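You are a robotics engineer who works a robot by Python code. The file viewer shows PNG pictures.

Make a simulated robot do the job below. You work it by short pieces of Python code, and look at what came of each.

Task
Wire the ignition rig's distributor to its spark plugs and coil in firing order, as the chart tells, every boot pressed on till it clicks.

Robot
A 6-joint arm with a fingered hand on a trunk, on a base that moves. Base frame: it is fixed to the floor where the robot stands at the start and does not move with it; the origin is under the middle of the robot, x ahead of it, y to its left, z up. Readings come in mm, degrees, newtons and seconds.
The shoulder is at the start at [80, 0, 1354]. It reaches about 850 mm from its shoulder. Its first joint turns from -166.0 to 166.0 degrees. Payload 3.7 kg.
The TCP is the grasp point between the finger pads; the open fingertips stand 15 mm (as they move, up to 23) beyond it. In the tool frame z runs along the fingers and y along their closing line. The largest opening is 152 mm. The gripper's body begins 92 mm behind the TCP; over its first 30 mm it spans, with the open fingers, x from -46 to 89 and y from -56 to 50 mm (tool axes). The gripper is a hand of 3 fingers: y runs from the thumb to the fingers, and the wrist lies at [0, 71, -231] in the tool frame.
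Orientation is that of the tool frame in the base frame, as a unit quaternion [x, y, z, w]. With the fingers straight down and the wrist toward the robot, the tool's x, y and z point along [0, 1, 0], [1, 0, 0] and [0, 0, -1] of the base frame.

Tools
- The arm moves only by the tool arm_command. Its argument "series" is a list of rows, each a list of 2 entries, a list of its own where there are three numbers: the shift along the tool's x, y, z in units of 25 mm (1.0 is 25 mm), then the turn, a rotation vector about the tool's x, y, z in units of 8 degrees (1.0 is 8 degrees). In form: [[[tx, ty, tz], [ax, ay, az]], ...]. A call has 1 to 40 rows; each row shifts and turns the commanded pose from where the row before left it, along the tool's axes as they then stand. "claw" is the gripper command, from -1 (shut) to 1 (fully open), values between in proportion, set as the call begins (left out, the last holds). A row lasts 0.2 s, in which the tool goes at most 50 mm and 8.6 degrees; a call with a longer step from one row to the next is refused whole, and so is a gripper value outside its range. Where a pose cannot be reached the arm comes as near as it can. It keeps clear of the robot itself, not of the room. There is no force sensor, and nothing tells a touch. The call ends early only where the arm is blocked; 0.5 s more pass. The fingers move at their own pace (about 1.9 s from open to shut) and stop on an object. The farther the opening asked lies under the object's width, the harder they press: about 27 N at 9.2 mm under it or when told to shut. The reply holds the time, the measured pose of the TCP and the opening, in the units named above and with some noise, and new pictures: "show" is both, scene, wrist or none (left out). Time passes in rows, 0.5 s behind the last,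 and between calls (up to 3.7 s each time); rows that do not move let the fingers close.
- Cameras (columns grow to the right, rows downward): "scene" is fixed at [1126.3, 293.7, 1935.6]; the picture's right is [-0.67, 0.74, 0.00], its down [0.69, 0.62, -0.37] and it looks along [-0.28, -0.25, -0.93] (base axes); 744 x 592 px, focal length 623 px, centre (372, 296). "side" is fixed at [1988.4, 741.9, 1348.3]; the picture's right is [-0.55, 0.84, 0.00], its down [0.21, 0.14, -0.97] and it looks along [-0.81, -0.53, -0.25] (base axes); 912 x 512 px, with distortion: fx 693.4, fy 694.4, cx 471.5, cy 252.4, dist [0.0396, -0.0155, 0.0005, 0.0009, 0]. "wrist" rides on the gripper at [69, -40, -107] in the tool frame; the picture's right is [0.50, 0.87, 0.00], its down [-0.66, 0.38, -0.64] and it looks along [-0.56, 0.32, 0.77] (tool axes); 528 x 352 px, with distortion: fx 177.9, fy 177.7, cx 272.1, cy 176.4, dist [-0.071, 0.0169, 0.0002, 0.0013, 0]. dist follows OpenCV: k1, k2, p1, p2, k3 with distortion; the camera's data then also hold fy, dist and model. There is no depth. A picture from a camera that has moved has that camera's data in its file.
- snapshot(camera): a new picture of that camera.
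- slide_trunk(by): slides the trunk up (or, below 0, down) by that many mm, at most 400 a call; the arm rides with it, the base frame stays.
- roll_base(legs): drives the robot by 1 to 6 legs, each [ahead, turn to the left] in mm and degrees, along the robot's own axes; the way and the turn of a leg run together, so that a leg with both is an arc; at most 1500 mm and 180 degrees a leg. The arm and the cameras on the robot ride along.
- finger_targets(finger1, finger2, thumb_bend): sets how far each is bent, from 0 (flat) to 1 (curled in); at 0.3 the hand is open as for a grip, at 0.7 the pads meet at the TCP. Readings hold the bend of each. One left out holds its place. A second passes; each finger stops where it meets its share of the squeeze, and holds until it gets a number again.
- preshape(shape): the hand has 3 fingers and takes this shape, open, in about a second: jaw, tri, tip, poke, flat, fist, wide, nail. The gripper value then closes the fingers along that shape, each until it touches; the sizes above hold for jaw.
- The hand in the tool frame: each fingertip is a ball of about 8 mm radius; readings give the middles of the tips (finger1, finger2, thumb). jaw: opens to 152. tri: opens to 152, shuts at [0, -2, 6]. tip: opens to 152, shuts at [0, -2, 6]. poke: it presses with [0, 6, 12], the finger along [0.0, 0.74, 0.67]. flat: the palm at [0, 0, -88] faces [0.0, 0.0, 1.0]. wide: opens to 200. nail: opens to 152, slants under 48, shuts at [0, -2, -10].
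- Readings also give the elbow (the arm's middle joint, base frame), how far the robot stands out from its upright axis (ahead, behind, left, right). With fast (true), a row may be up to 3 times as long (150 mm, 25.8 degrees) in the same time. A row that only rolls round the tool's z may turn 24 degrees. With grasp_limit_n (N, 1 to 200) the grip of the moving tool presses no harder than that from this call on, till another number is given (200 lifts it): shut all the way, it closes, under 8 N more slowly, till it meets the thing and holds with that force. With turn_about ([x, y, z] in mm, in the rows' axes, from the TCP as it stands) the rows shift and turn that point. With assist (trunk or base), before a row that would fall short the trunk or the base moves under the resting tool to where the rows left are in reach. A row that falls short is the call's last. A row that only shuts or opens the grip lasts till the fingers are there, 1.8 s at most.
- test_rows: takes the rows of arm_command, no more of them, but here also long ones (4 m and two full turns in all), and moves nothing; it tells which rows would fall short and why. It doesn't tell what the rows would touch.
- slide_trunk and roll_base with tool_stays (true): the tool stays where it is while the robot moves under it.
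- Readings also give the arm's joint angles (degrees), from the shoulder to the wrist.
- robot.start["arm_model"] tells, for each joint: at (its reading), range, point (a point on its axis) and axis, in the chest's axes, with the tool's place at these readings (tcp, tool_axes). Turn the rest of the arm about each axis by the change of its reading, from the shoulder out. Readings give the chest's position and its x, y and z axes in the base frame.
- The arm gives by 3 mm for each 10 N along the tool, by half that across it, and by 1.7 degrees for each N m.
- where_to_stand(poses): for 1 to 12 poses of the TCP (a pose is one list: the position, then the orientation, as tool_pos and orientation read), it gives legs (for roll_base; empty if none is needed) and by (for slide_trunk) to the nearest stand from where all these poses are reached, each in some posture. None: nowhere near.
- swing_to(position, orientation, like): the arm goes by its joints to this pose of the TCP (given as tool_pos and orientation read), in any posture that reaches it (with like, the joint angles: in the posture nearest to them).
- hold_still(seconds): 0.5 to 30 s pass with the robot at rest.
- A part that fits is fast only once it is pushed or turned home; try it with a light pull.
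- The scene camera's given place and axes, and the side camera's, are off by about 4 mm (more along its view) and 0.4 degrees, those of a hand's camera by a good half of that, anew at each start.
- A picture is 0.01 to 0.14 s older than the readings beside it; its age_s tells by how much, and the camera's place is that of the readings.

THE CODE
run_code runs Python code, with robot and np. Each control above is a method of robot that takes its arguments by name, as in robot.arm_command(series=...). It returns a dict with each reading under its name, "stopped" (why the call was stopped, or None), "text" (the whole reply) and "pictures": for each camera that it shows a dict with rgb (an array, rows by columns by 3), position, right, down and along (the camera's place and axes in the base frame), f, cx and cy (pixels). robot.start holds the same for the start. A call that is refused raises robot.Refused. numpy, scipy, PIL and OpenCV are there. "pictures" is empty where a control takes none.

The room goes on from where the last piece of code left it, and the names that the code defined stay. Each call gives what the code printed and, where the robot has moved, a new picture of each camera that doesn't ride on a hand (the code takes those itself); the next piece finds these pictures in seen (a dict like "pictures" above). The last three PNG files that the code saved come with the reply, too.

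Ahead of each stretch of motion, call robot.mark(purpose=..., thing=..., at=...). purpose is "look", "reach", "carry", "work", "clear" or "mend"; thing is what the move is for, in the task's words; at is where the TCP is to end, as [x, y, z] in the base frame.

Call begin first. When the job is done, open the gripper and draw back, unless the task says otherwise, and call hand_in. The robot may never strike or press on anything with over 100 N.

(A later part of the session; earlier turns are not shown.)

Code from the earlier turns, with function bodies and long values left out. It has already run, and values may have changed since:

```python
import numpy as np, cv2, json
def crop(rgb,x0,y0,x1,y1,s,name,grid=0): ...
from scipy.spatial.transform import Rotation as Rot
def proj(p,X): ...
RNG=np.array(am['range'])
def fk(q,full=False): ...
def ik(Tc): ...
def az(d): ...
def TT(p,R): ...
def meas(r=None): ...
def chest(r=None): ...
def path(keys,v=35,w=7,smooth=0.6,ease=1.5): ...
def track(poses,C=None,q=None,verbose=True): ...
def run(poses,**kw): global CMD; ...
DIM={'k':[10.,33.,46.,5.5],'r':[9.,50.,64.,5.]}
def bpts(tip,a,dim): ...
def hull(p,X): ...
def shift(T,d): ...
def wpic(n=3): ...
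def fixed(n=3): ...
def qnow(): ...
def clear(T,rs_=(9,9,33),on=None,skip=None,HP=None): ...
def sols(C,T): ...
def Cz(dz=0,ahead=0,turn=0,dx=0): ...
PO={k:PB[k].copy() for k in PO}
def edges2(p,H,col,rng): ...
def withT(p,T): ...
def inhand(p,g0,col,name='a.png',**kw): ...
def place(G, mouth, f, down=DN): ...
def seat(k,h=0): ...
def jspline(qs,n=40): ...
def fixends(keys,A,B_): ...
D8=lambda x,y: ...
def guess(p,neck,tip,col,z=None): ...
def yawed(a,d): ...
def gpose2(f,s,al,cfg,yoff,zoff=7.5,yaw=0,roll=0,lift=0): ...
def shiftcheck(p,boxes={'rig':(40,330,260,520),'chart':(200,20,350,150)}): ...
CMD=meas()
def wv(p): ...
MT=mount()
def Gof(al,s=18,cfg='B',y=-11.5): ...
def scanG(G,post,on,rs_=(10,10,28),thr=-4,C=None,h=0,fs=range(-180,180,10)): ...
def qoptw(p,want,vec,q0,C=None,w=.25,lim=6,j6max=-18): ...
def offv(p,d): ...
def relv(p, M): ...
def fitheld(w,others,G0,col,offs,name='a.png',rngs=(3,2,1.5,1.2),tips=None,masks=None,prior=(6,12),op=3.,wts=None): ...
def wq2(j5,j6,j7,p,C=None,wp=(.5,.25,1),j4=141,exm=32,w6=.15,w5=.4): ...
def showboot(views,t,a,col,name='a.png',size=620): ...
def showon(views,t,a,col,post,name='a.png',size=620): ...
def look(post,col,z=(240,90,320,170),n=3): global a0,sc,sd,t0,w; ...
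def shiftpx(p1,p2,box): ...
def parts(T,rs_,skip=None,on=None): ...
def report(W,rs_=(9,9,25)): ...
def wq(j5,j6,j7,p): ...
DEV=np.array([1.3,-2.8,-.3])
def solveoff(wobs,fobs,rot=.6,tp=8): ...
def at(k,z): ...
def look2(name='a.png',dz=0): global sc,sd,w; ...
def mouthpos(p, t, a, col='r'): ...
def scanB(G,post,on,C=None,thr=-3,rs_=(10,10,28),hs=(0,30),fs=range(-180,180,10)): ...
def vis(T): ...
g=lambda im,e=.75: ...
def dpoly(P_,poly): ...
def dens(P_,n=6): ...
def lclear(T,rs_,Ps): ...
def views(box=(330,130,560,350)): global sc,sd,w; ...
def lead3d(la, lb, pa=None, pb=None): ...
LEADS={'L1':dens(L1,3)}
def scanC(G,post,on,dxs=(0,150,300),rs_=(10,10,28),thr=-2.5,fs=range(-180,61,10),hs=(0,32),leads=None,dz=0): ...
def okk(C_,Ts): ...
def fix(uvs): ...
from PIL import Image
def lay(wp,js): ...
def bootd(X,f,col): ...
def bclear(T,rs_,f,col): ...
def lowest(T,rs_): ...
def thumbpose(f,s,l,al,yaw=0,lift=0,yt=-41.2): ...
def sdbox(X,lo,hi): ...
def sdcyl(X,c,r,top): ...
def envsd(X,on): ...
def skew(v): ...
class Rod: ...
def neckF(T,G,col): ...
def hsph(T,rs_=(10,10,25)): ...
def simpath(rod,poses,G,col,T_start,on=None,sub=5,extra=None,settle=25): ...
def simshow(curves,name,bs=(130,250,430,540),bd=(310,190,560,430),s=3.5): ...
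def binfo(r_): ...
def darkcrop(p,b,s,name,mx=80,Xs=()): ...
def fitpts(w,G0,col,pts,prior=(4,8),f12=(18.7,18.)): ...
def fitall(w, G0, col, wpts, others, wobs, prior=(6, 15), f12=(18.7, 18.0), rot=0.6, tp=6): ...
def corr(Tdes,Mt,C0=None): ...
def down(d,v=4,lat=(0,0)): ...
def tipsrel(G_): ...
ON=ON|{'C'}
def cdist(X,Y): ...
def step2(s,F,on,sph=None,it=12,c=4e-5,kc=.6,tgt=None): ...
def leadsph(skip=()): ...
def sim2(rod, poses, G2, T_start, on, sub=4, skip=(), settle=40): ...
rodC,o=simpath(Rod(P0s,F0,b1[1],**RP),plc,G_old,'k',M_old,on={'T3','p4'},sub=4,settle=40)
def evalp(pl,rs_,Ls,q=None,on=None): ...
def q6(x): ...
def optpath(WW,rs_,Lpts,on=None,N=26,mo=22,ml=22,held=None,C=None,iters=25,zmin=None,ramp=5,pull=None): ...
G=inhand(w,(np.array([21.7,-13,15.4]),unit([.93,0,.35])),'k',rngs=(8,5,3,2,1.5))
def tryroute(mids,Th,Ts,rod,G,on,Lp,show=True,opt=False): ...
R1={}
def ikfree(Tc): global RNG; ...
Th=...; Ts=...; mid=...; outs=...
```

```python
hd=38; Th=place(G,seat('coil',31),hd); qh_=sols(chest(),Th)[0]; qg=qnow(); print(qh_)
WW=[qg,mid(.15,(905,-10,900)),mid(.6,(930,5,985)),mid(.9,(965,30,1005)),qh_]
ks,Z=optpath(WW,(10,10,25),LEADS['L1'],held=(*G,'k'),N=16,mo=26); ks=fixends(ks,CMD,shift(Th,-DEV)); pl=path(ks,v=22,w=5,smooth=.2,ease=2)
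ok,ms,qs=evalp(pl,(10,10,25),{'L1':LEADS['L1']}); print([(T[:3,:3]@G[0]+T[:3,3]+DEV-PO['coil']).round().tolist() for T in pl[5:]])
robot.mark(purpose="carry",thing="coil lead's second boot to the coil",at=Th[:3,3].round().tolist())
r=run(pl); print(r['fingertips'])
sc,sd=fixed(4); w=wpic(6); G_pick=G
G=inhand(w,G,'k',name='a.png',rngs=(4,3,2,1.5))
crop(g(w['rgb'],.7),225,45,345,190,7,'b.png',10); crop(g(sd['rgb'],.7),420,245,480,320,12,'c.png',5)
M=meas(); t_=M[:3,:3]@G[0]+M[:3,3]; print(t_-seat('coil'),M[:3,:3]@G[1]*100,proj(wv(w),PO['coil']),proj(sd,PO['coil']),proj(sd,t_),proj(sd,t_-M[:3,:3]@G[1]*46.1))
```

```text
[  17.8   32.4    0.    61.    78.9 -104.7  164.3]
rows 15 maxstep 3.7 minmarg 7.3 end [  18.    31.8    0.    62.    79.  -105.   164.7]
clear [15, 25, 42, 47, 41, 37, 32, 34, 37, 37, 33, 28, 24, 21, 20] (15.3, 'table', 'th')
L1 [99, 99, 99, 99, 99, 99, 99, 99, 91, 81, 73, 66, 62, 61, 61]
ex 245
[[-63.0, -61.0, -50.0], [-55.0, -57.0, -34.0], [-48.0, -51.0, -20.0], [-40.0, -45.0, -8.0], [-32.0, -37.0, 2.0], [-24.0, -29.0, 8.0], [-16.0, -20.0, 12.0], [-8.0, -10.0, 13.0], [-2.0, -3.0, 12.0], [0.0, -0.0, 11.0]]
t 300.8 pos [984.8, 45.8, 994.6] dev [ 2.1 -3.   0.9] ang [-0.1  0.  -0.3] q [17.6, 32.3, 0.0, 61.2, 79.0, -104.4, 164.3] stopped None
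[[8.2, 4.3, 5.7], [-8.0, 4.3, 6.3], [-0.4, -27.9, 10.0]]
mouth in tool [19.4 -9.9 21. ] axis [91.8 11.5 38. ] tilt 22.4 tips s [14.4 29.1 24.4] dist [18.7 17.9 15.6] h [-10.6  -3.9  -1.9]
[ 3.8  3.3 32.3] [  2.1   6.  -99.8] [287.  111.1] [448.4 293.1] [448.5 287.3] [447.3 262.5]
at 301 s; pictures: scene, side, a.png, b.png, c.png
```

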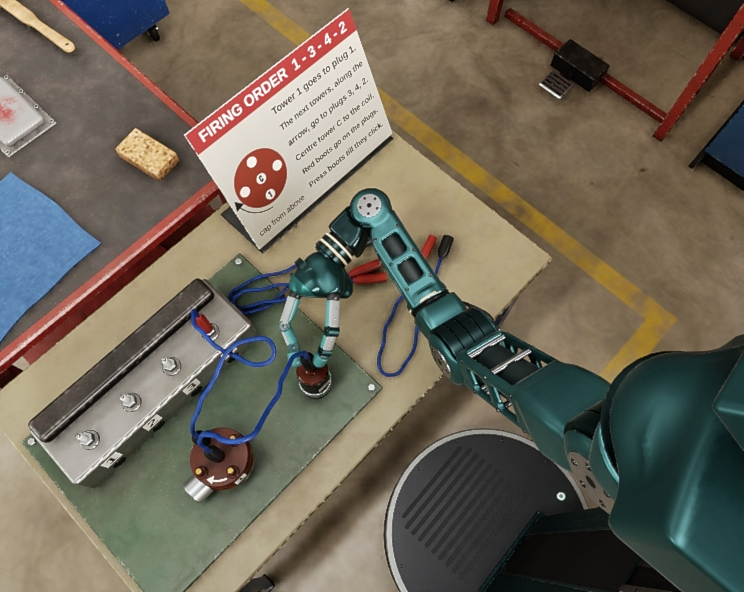

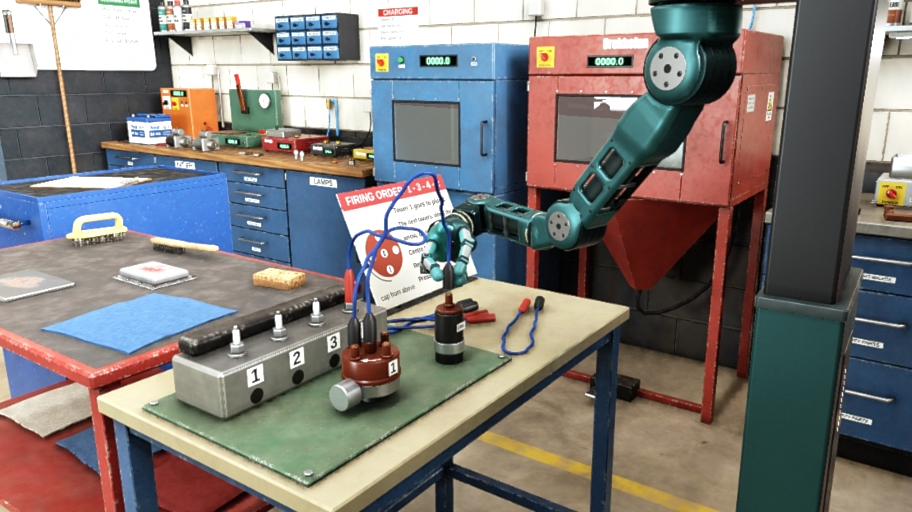

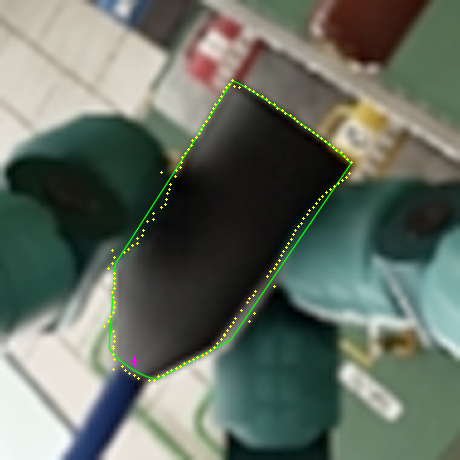

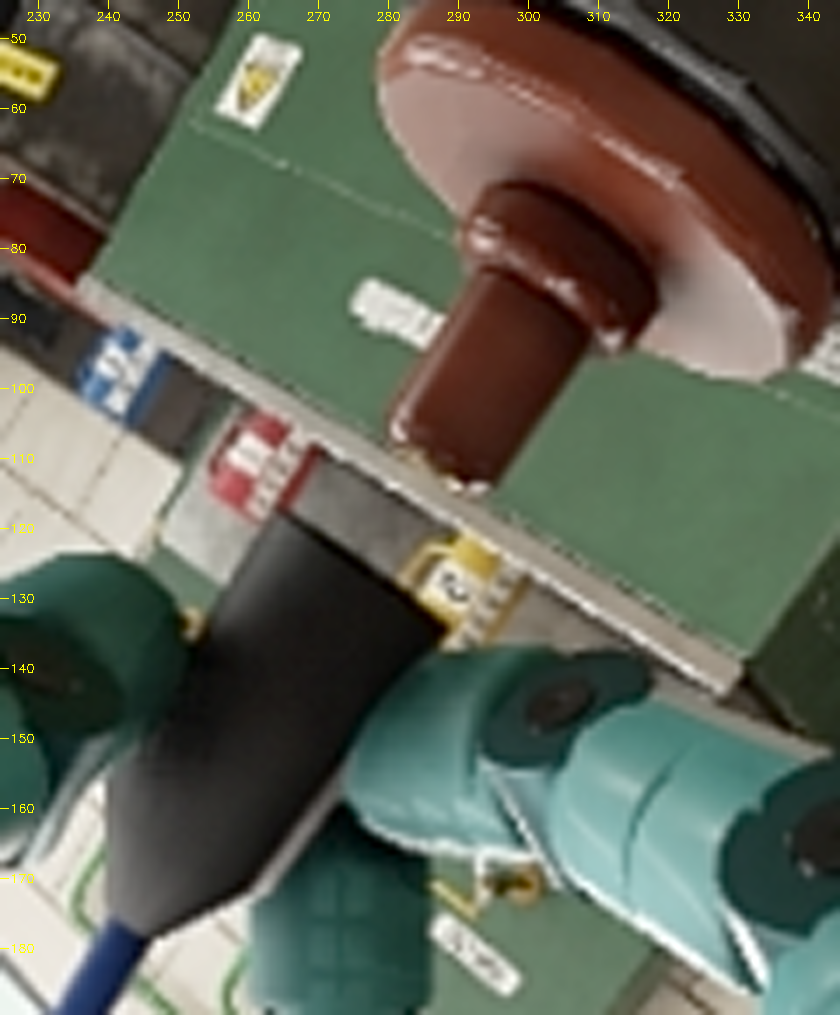

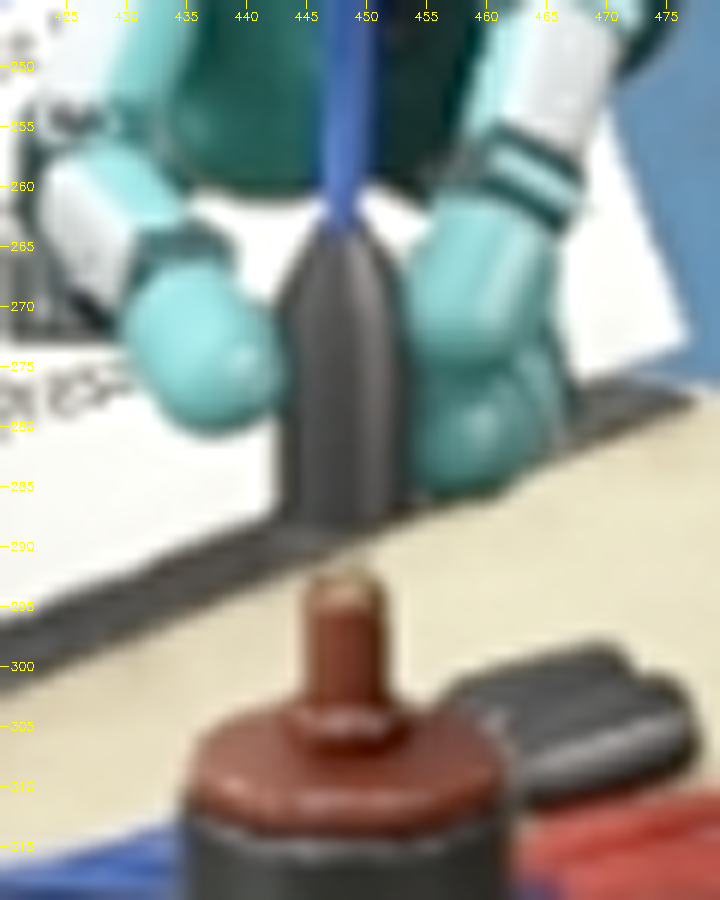

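```python
sc,sd=fixed(8)
Xw=bpts(*G,DIM['k'])@M[:3,:3].T+M[:3,3]
darkcrop(sc,(288,342,332,390),20,'a.png',mx=150,Xs=[Xw]); print(proj(sc,PO['coil']),proj(sc,t_),proj(sc,t_-M[:3,:3]@G[1]*46.1))
print(proj(wv(w),seat('coil')),proj(wv(w),PO['coil']))
```

```text
[309.9 365.3] [309.  366.3] [305.3 356.7]
[302.9  86.5] [287.  111.1]
at 301 s; pictures: a.png
```

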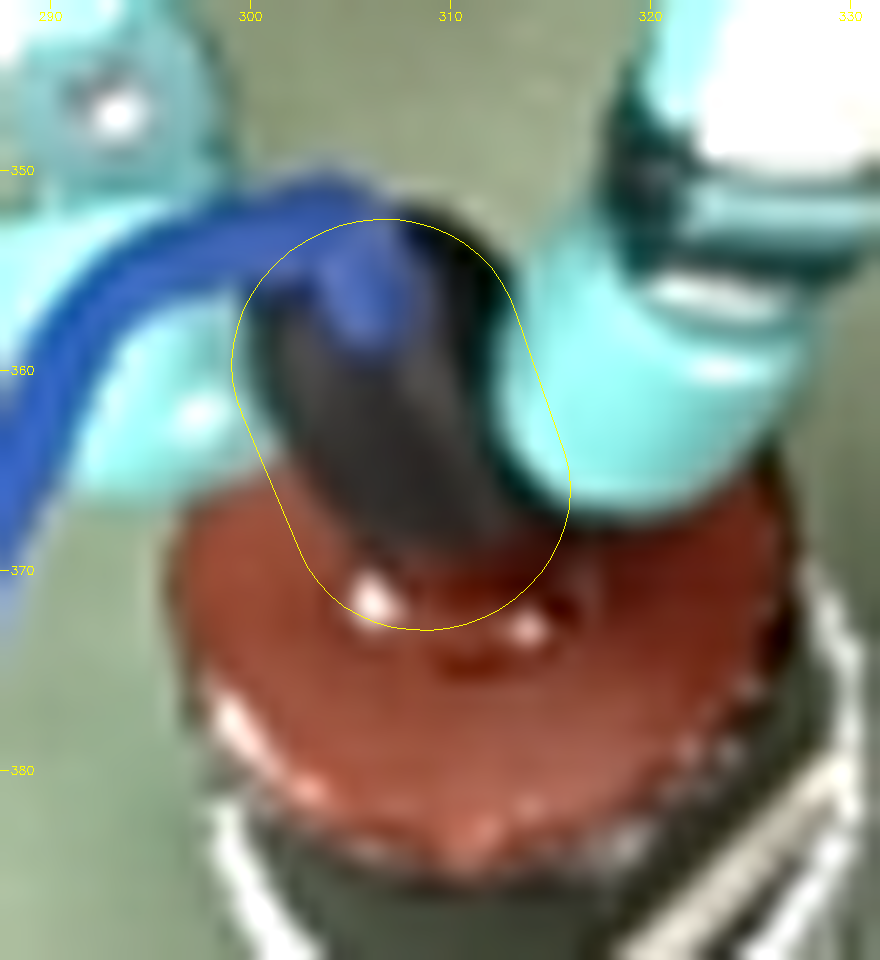

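```python
def wedges(w,G,col,rg=2):
    p=withT(w,MT); e,oc=edges2(p,hull(p,bpts(*G,DIM[col])),col,rg); return e[~oc][::3]
e_=wedges(w,G,'k'); print(len(e_))
G,Mt=fitall(w,G_pick,'k',e_,[(sc,[(300,358),(302,363.5),(304.6,367.3),(308,369.4),(311.5,369.4),(309,351.8),(312,354)],(306,357)),(sd,[(442.6,284),(442.6,287),(442.8,270),(448,289)],(448,263))],[(PO['coil'],(286.5,111.3))])
print(Mt[:3,:3]@G[0]+Mt[:3,3]-seat('coil')); tipsrel(G)
```

```text
43
G [ 20.7 -10.5  17.3] [96.2  9.1 25.6] tilt 14.8 pose off [-1.  -0.7 -0.2 -0.1  0.2 -0. ] px off [-0.6  0.4 -0.8 -0.2] cost 73.3
world mouth [999.   41.3 970.1] axis [ -6.9  -4.5 -99.7]
[ 0.1 -0.5 32.1]
G [ 20.7 -10.5  17.3] [96.2  9.1 25.6] s [13.6 29.1 23.7] h [-8.4 -3.7 -1.3] lat [ 16.   17.5 -15.3]
at 301 s; pictures: none, as the robot has not moved
```

```python
Ta=corr(place(G,seat('coil',24),hd),Mt); Tb=shift(Ta,[0,0,-15]); pl=path([CMD,Ta],v=6,w=2.5,smooth=0,ease=.6)+path([Ta,Tb],v=4,smooth=0,ease=.6); track(pl)
robot.mark(purpose="work",thing="press the coil lead's boot onto the coil",at=place(G,seat('coil'),hd)[:3,3].round().tolist())
r=run(pl); print(r['fingertips'])
def lookpost(k,col,bw=(225,60,335,195)):
    global sc,sd,w
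    sc,sd=fixed(5); w=wpic(4); c=seat(k,25); ims=[]
    for p,hw,hh,s in ((sd,20,30,15),(sc,20,25,15)):
        u=proj(p,c).astype(int); b=(u[0]-hw,u[1]-hh,u[0]+hw,u[1]+hh); crop(g(p['rgb'],.65),*b,s,'tmp.jpg',5); im=np.array(Image.open('tmp.jpg'))
        for h in (0,DIM[col][2],-8,DIM[col][2]+12):
            q_=((proj(p,seat(k,h))-b[:2]+.5)*s).astype(int); cv2.drawMarker(im,tuple(q_.tolist()),(255,255,0),0,9,1)
        ims.append(im)
    H_=max(i.shape[0] for i in ims); Image.fromarray(np.hstack([np.pad(i,((0,H_-i.shape[0]),(0,0),(0,0))) for i in ims])).save('b.png')
    crop(g(w['rgb'],.55),*bw,7,'a.png',10)
lookpost('coil','k')
```

```text
rows 8 maxstep 4.4 minmarg 8.5 end [  18.4   35.4    0.    46.1   79.7 -104.3  155.6]
t 303.0 pos [981.9, 43.8, 971.8] dev [ 1.  -4.3  2.2] ang [ 0.  -0.1 -0.3] q [18.1, 36.2, 0.0, 44.5, 79.9, -103.7, 155.1] stopped None
[[8.2, 4.3, 5.7], [-8.0, 4.3, 6.3], [-0.4, -27.9, 10.0]]
at 303 s; pictures: scene, side, b.png, a.png
```

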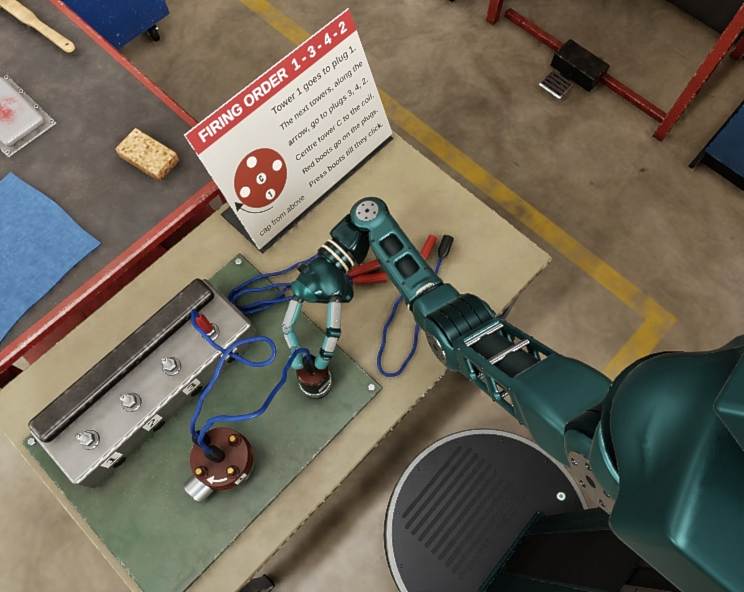

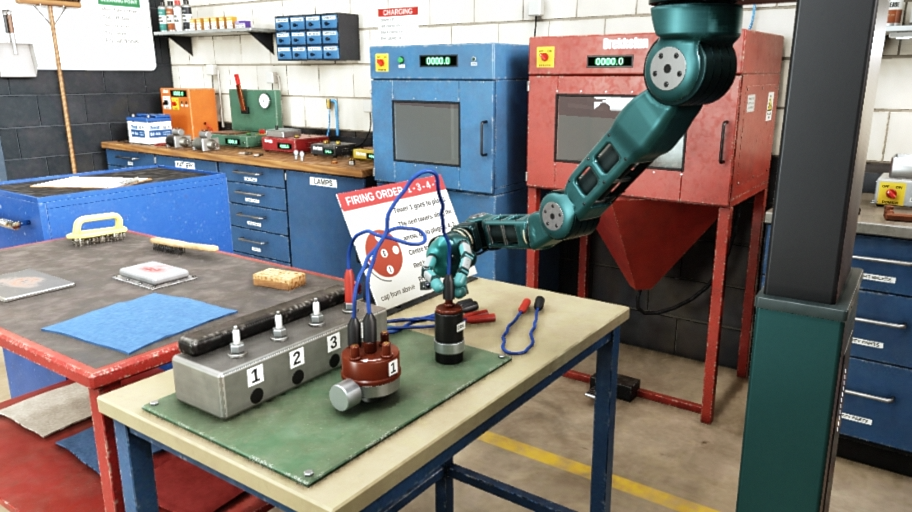

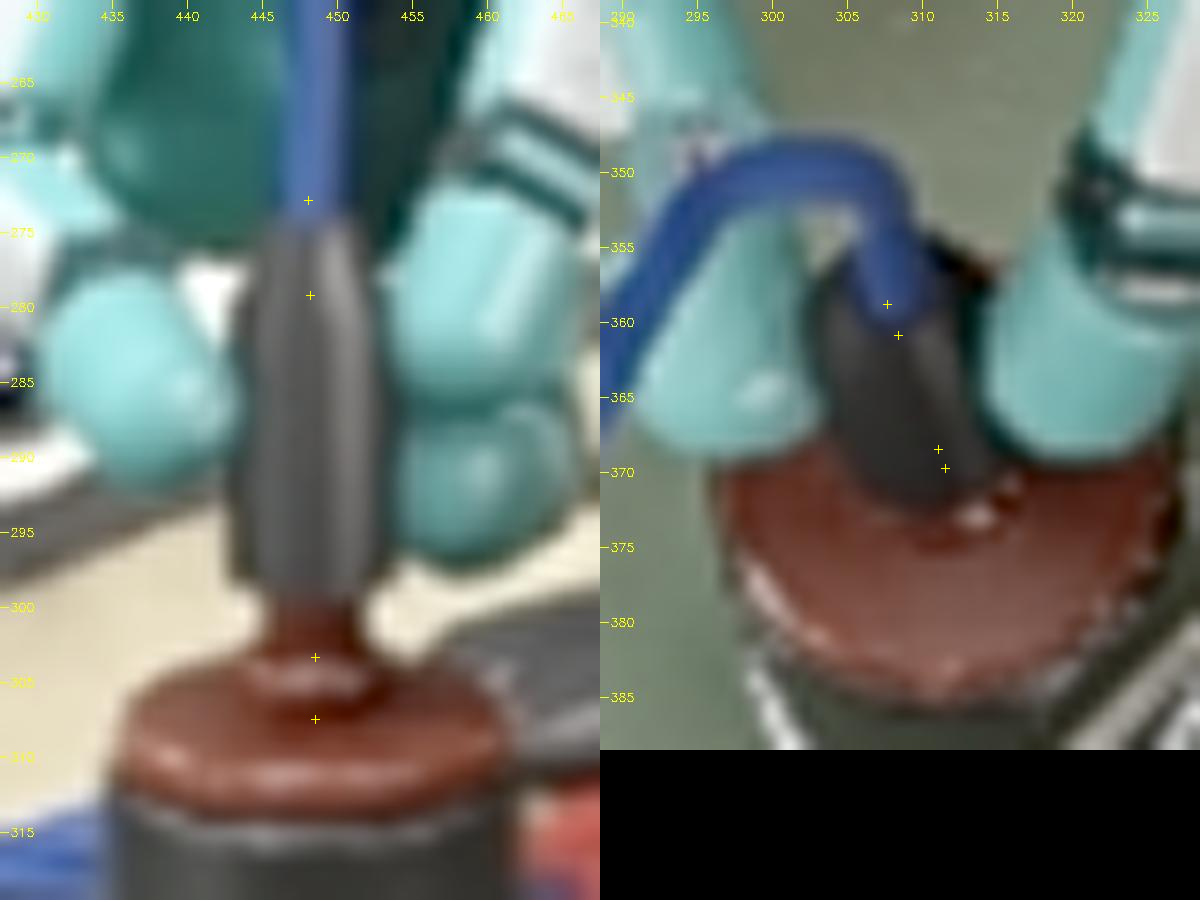

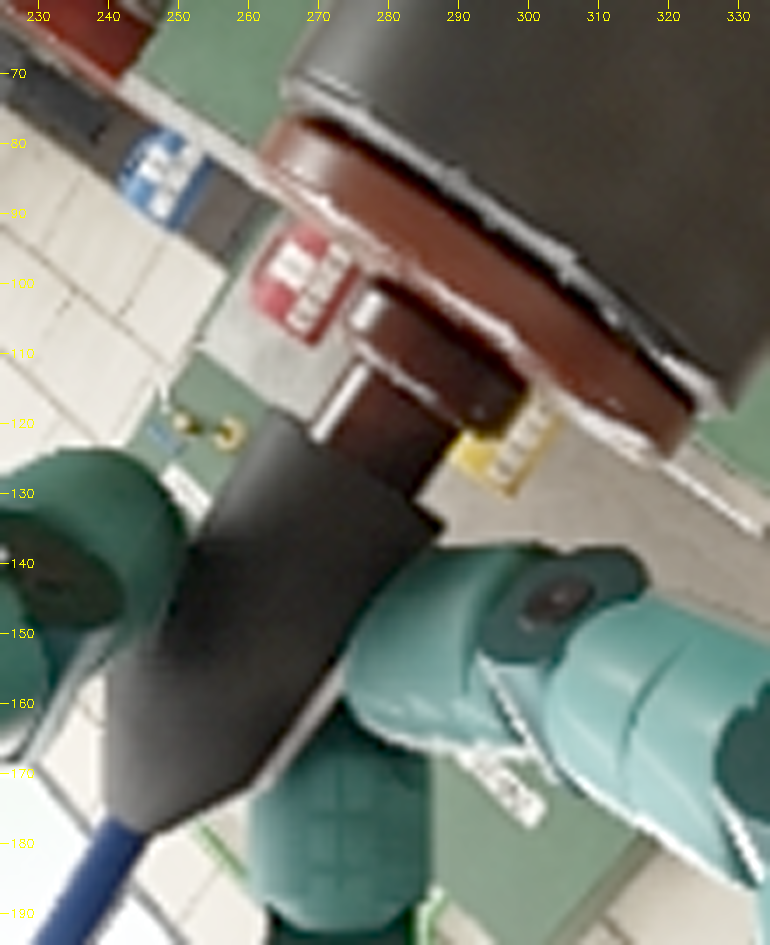

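```python
fw=az(hd)
r=run(path([CMD,shift(CMD,[0,0,-6]),shift(CMD,fw*1.6+[0,0,-16])],v=3.5,smooth=.1,ease=.6)); print(r['fingertips'])
lookpost('coil','k')
```

```text
t 304.6 pos [980.5, 44.3, 959.8] dev [-1.6 -4.8  6.2] ang [-0.3 -0.8 -0.4] q [18.3, 37.8, 0.0, 38.3, 79.3, -103.0, 150.4] stopped None
[[6.2, 2.3, 7.5], [-8.8, 5.1, 8.2], [-0.4, -27.9, 10.0]]
at 305 s; pictures: scene, side, b.png, a.png
```

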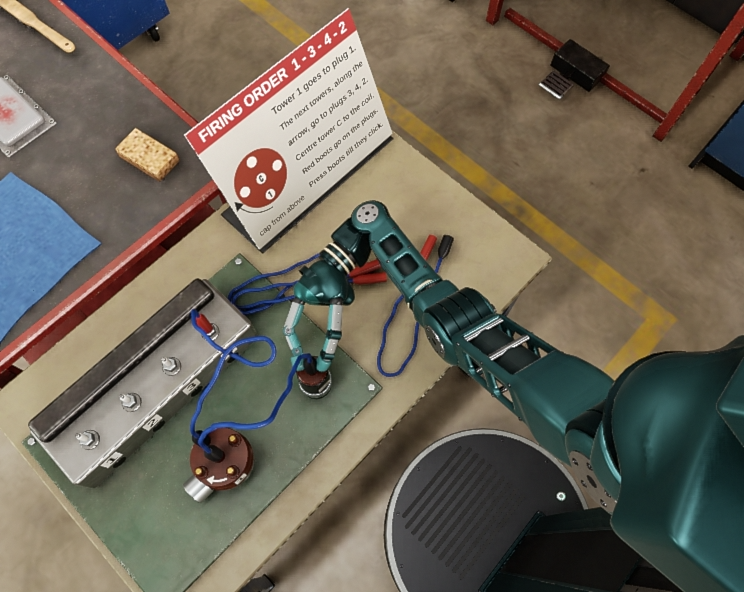

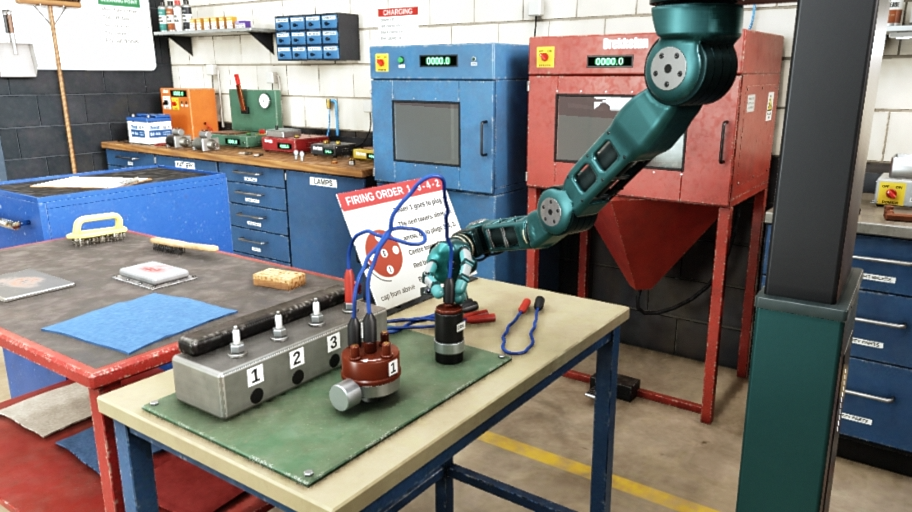

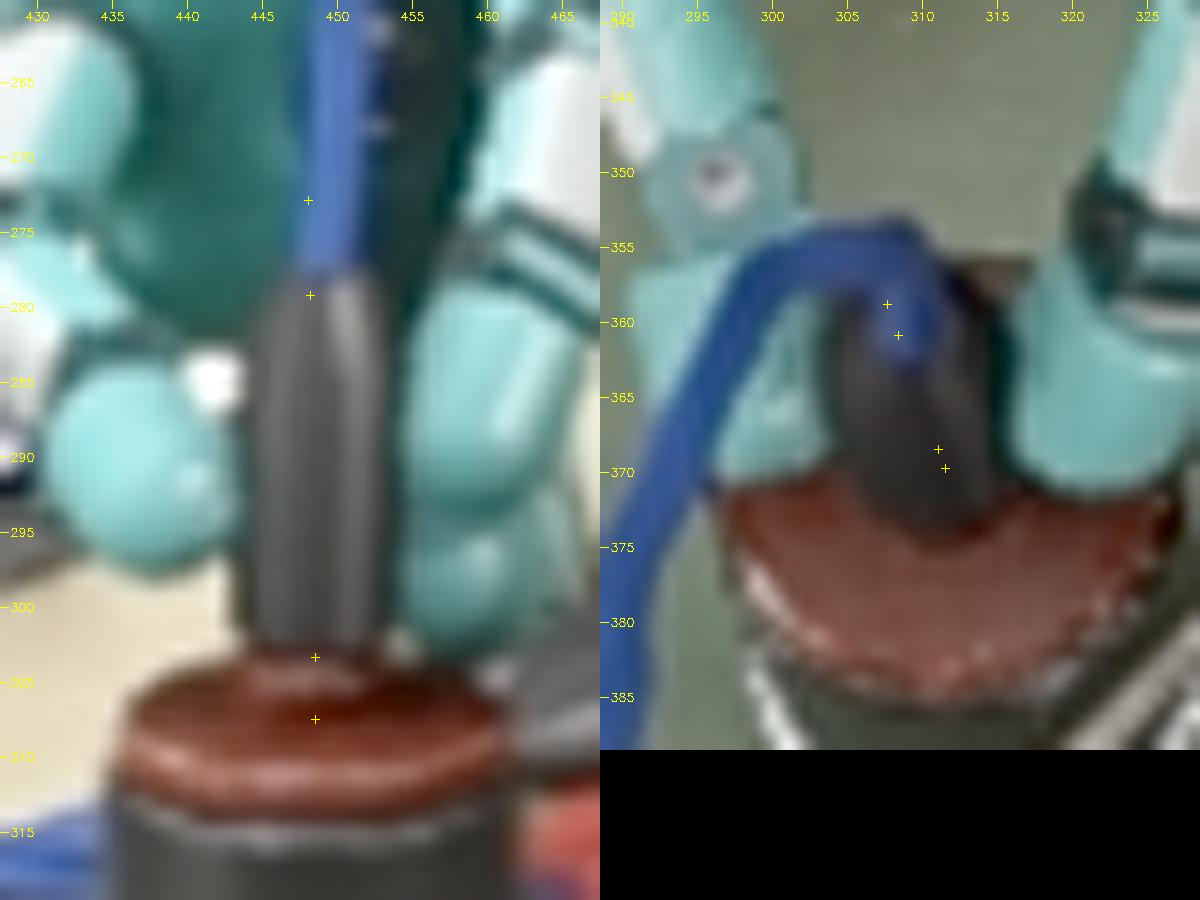

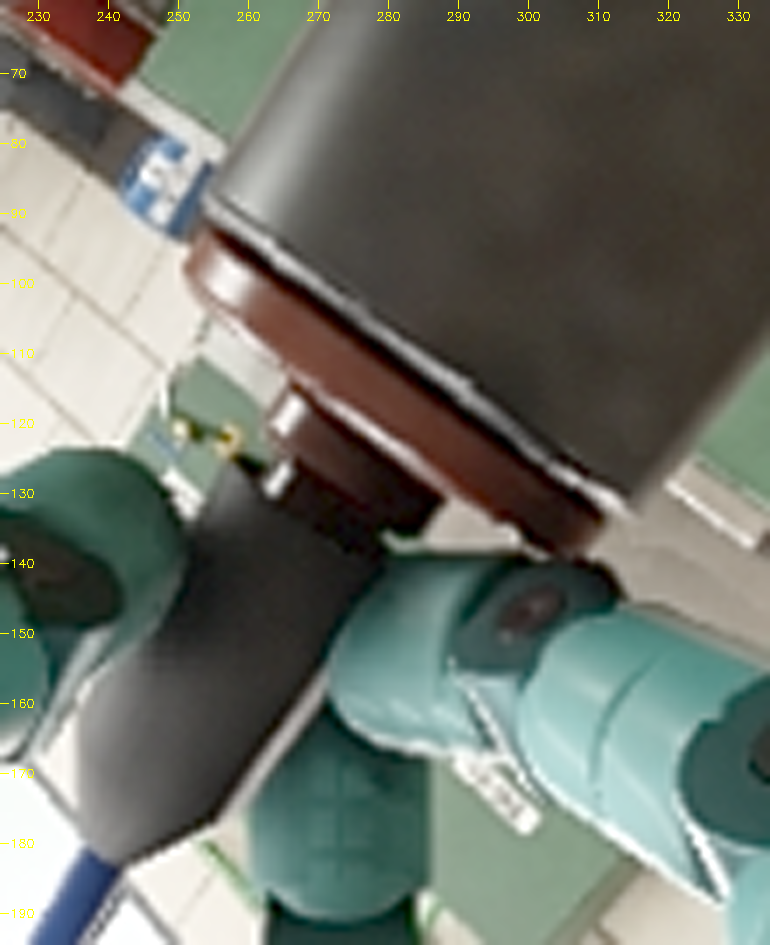

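```python
def rotabout(T,p,rv):
    R=Rot.from_rotvec(np.radians(rv)).as_matrix(); return TT(R@(T[:3,3]-p)+p,R@T[:3,:3])
th_=-az(hd+90); ax_=np.cross([0,0,1.],th_)   # positive turn tips the top toward the thumb side
Tn=shift(rotabout(CMD,PO['coil']+[0,0,-12],ax_*6),th_*1.2-fw*.5+[0,0,-1.5]); print(Tn[:3,3]-CMD[:3,3],sols(chest(),Tn))
r=run(path([CMD,Tn],v=2,w=2.5,smooth=0,ease=.5)); print(r['fingertips'])
lookpost('coil','k')
```

```text
[ 0.9 -2.   0.1] [array([  17.4,   37.4,    0. ,   39.8,   74.9, -102.3,  155.4])]
t 305.8 pos [983.0, 42.9, 957.3] dev [-0.  -4.2  3.5] ang [-0.5 -0.4 -0.5] q [17.5, 38.2, 0.0, 39.1, 75.5, -102.0, 155.1] stopped None
[[8.2, 4.7, 5.9], [-9.0, 5.2, 5.8], [0.8, -27.1, 10.6]]
at 306 s; pictures: scene, side, b.png, a.png
```

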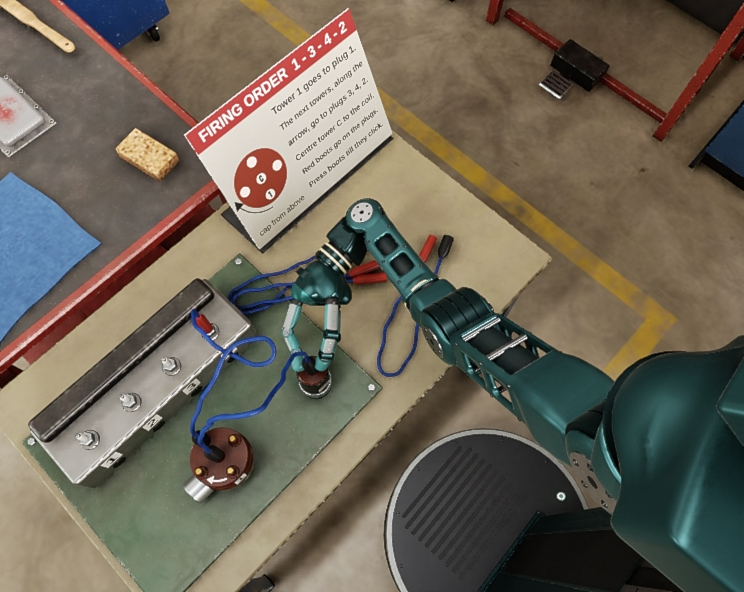

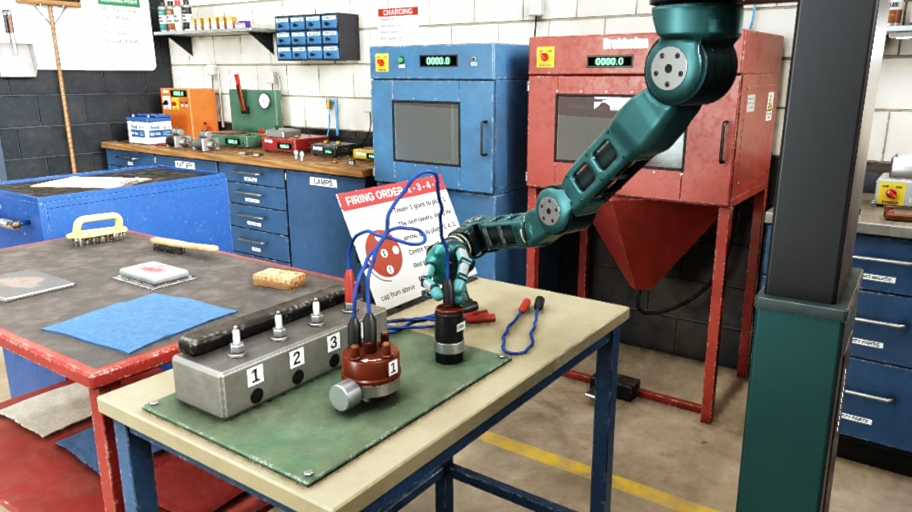

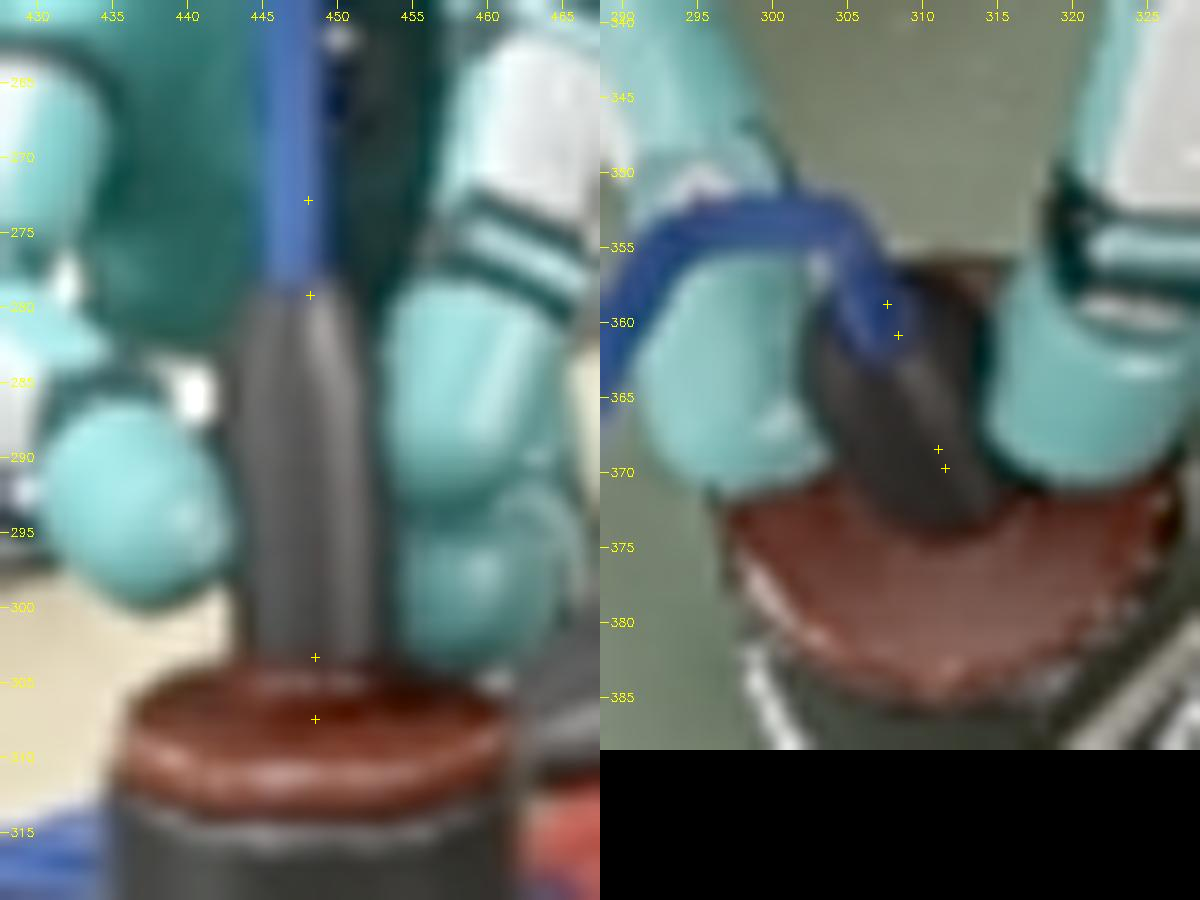

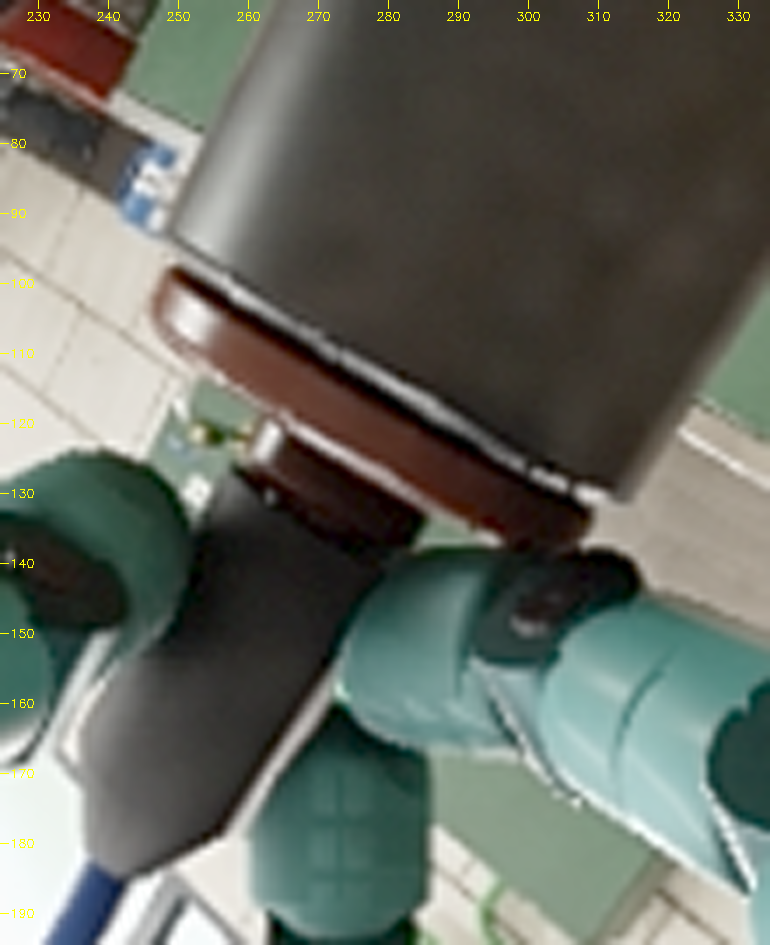

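```python
Tn=shift(rotabout(CMD,PO['coil']+[0,0,-12],-ax_*2.5),-th_*.4); Tn[2,3]=CMD[2,3]-3.5
r=run(path([CMD,Tn],v=2.5,w=2.5,smooth=0,ease=.5)); print(r['fingertips'])
lookpost('coil','k'); darkcrop(w,(240,105,300,160),14,'c.png',mx=110)
```

```text
t 306.8 pos [980.4, 43.0, 956.1] dev [-2.2 -4.7  5.8] ang [-0.3 -0.6 -0.3] q [17.8, 38.7, 0.0, 36.8, 76.8, -102.1, 151.7] stopped None
[[7.0, 4.3, 5.9], [-9.0, 5.2, 5.8], [0.8, -27.1, 10.6]]
at 307 s; pictures: scene, side, b.png, a.png, c.png
```

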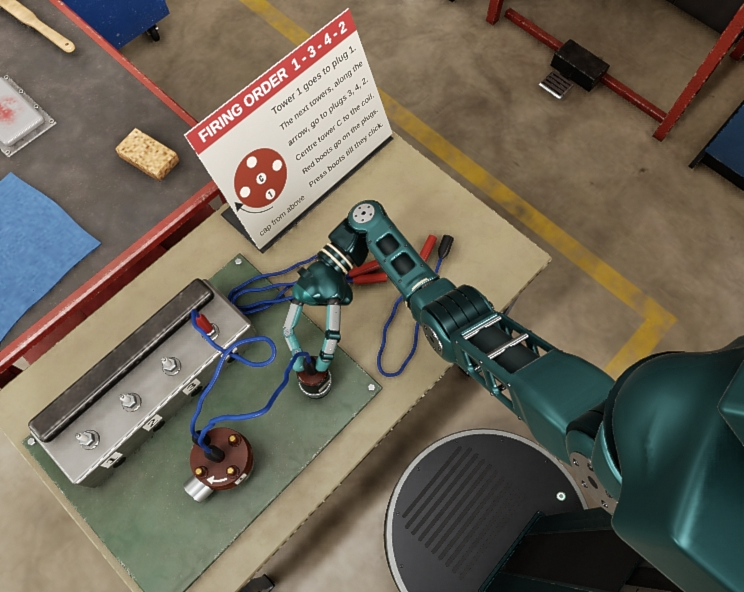

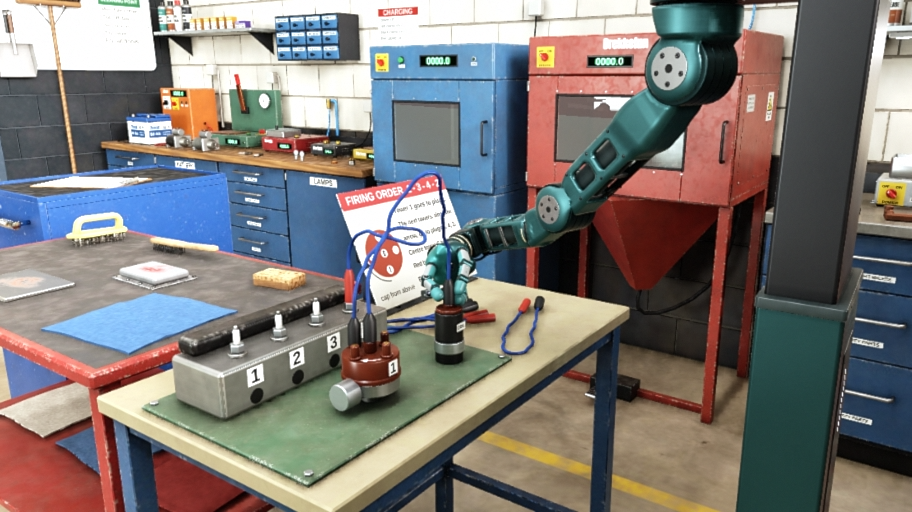

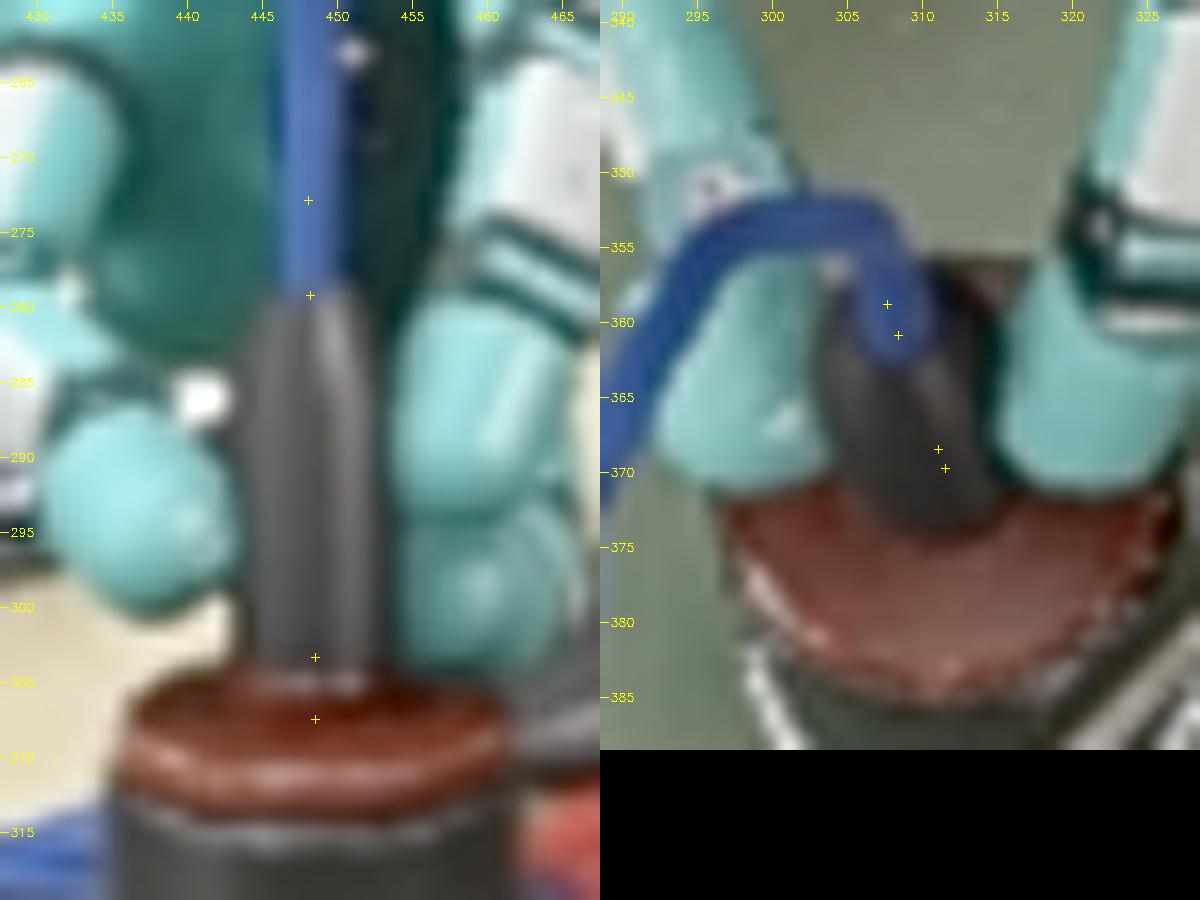

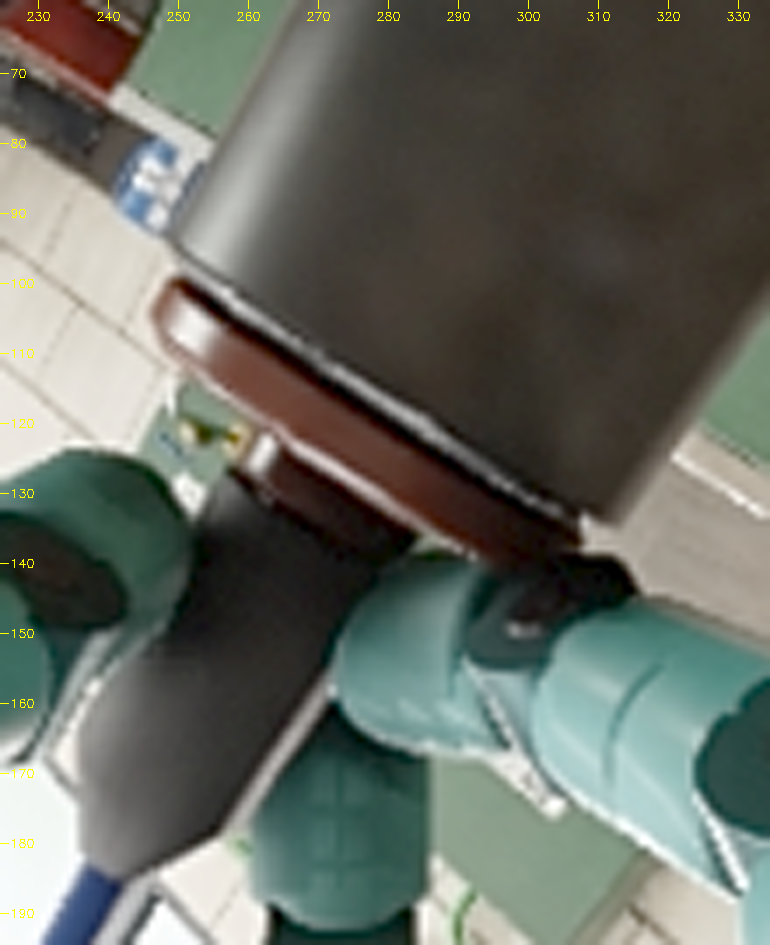

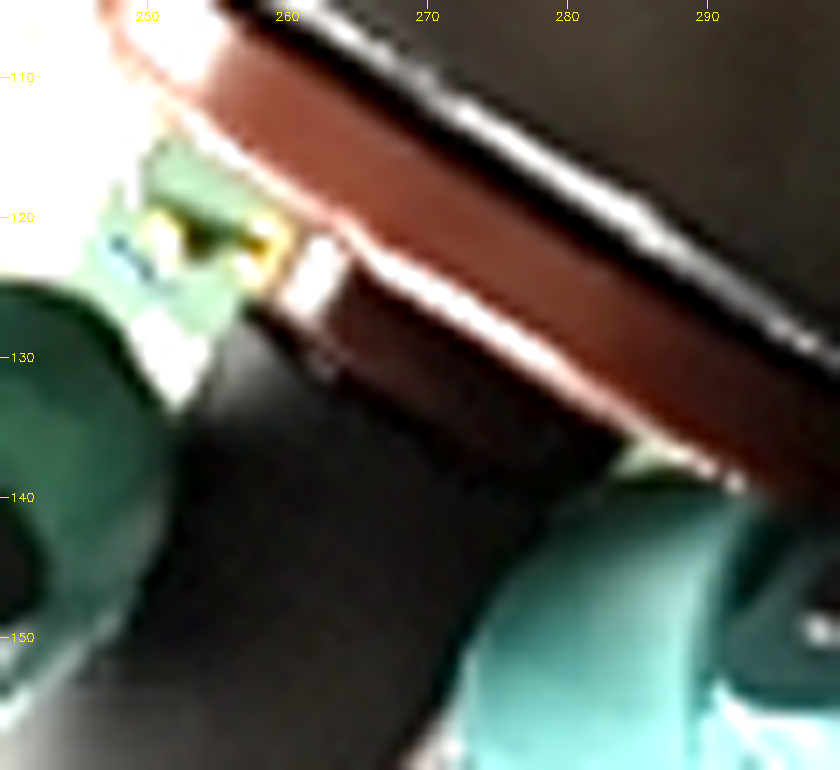

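```python
robot.mark(purpose="work",thing="light pull on the boot on the coil",at=[981,43,959])
r=run(path([CMD,shift(CMD,-fw*2.2+[0,0,8.5])],v=3.5,smooth=0,ease=.6)); print(r['fingertips'])
lookpost('coil','k'); darkcrop(w,(240,105,300,160),14,'c.png',mx=110)
```

```text
t 308.2 pos [982.0, 42.8, 957.7] dev [ 1.2 -3.5 -1.1] ang [-0.2  0.1 -0.2] q [17.8, 37.8, 0.0, 39.7, 76.6, -102.5, 153.8] stopped None
[[7.6, 4.6, 5.8], [-9.7, 5.8, 6.7], [0.8, -27.1, 10.6]]
at 308 s; pictures: scene, side, b.png, a.png, c.png
```

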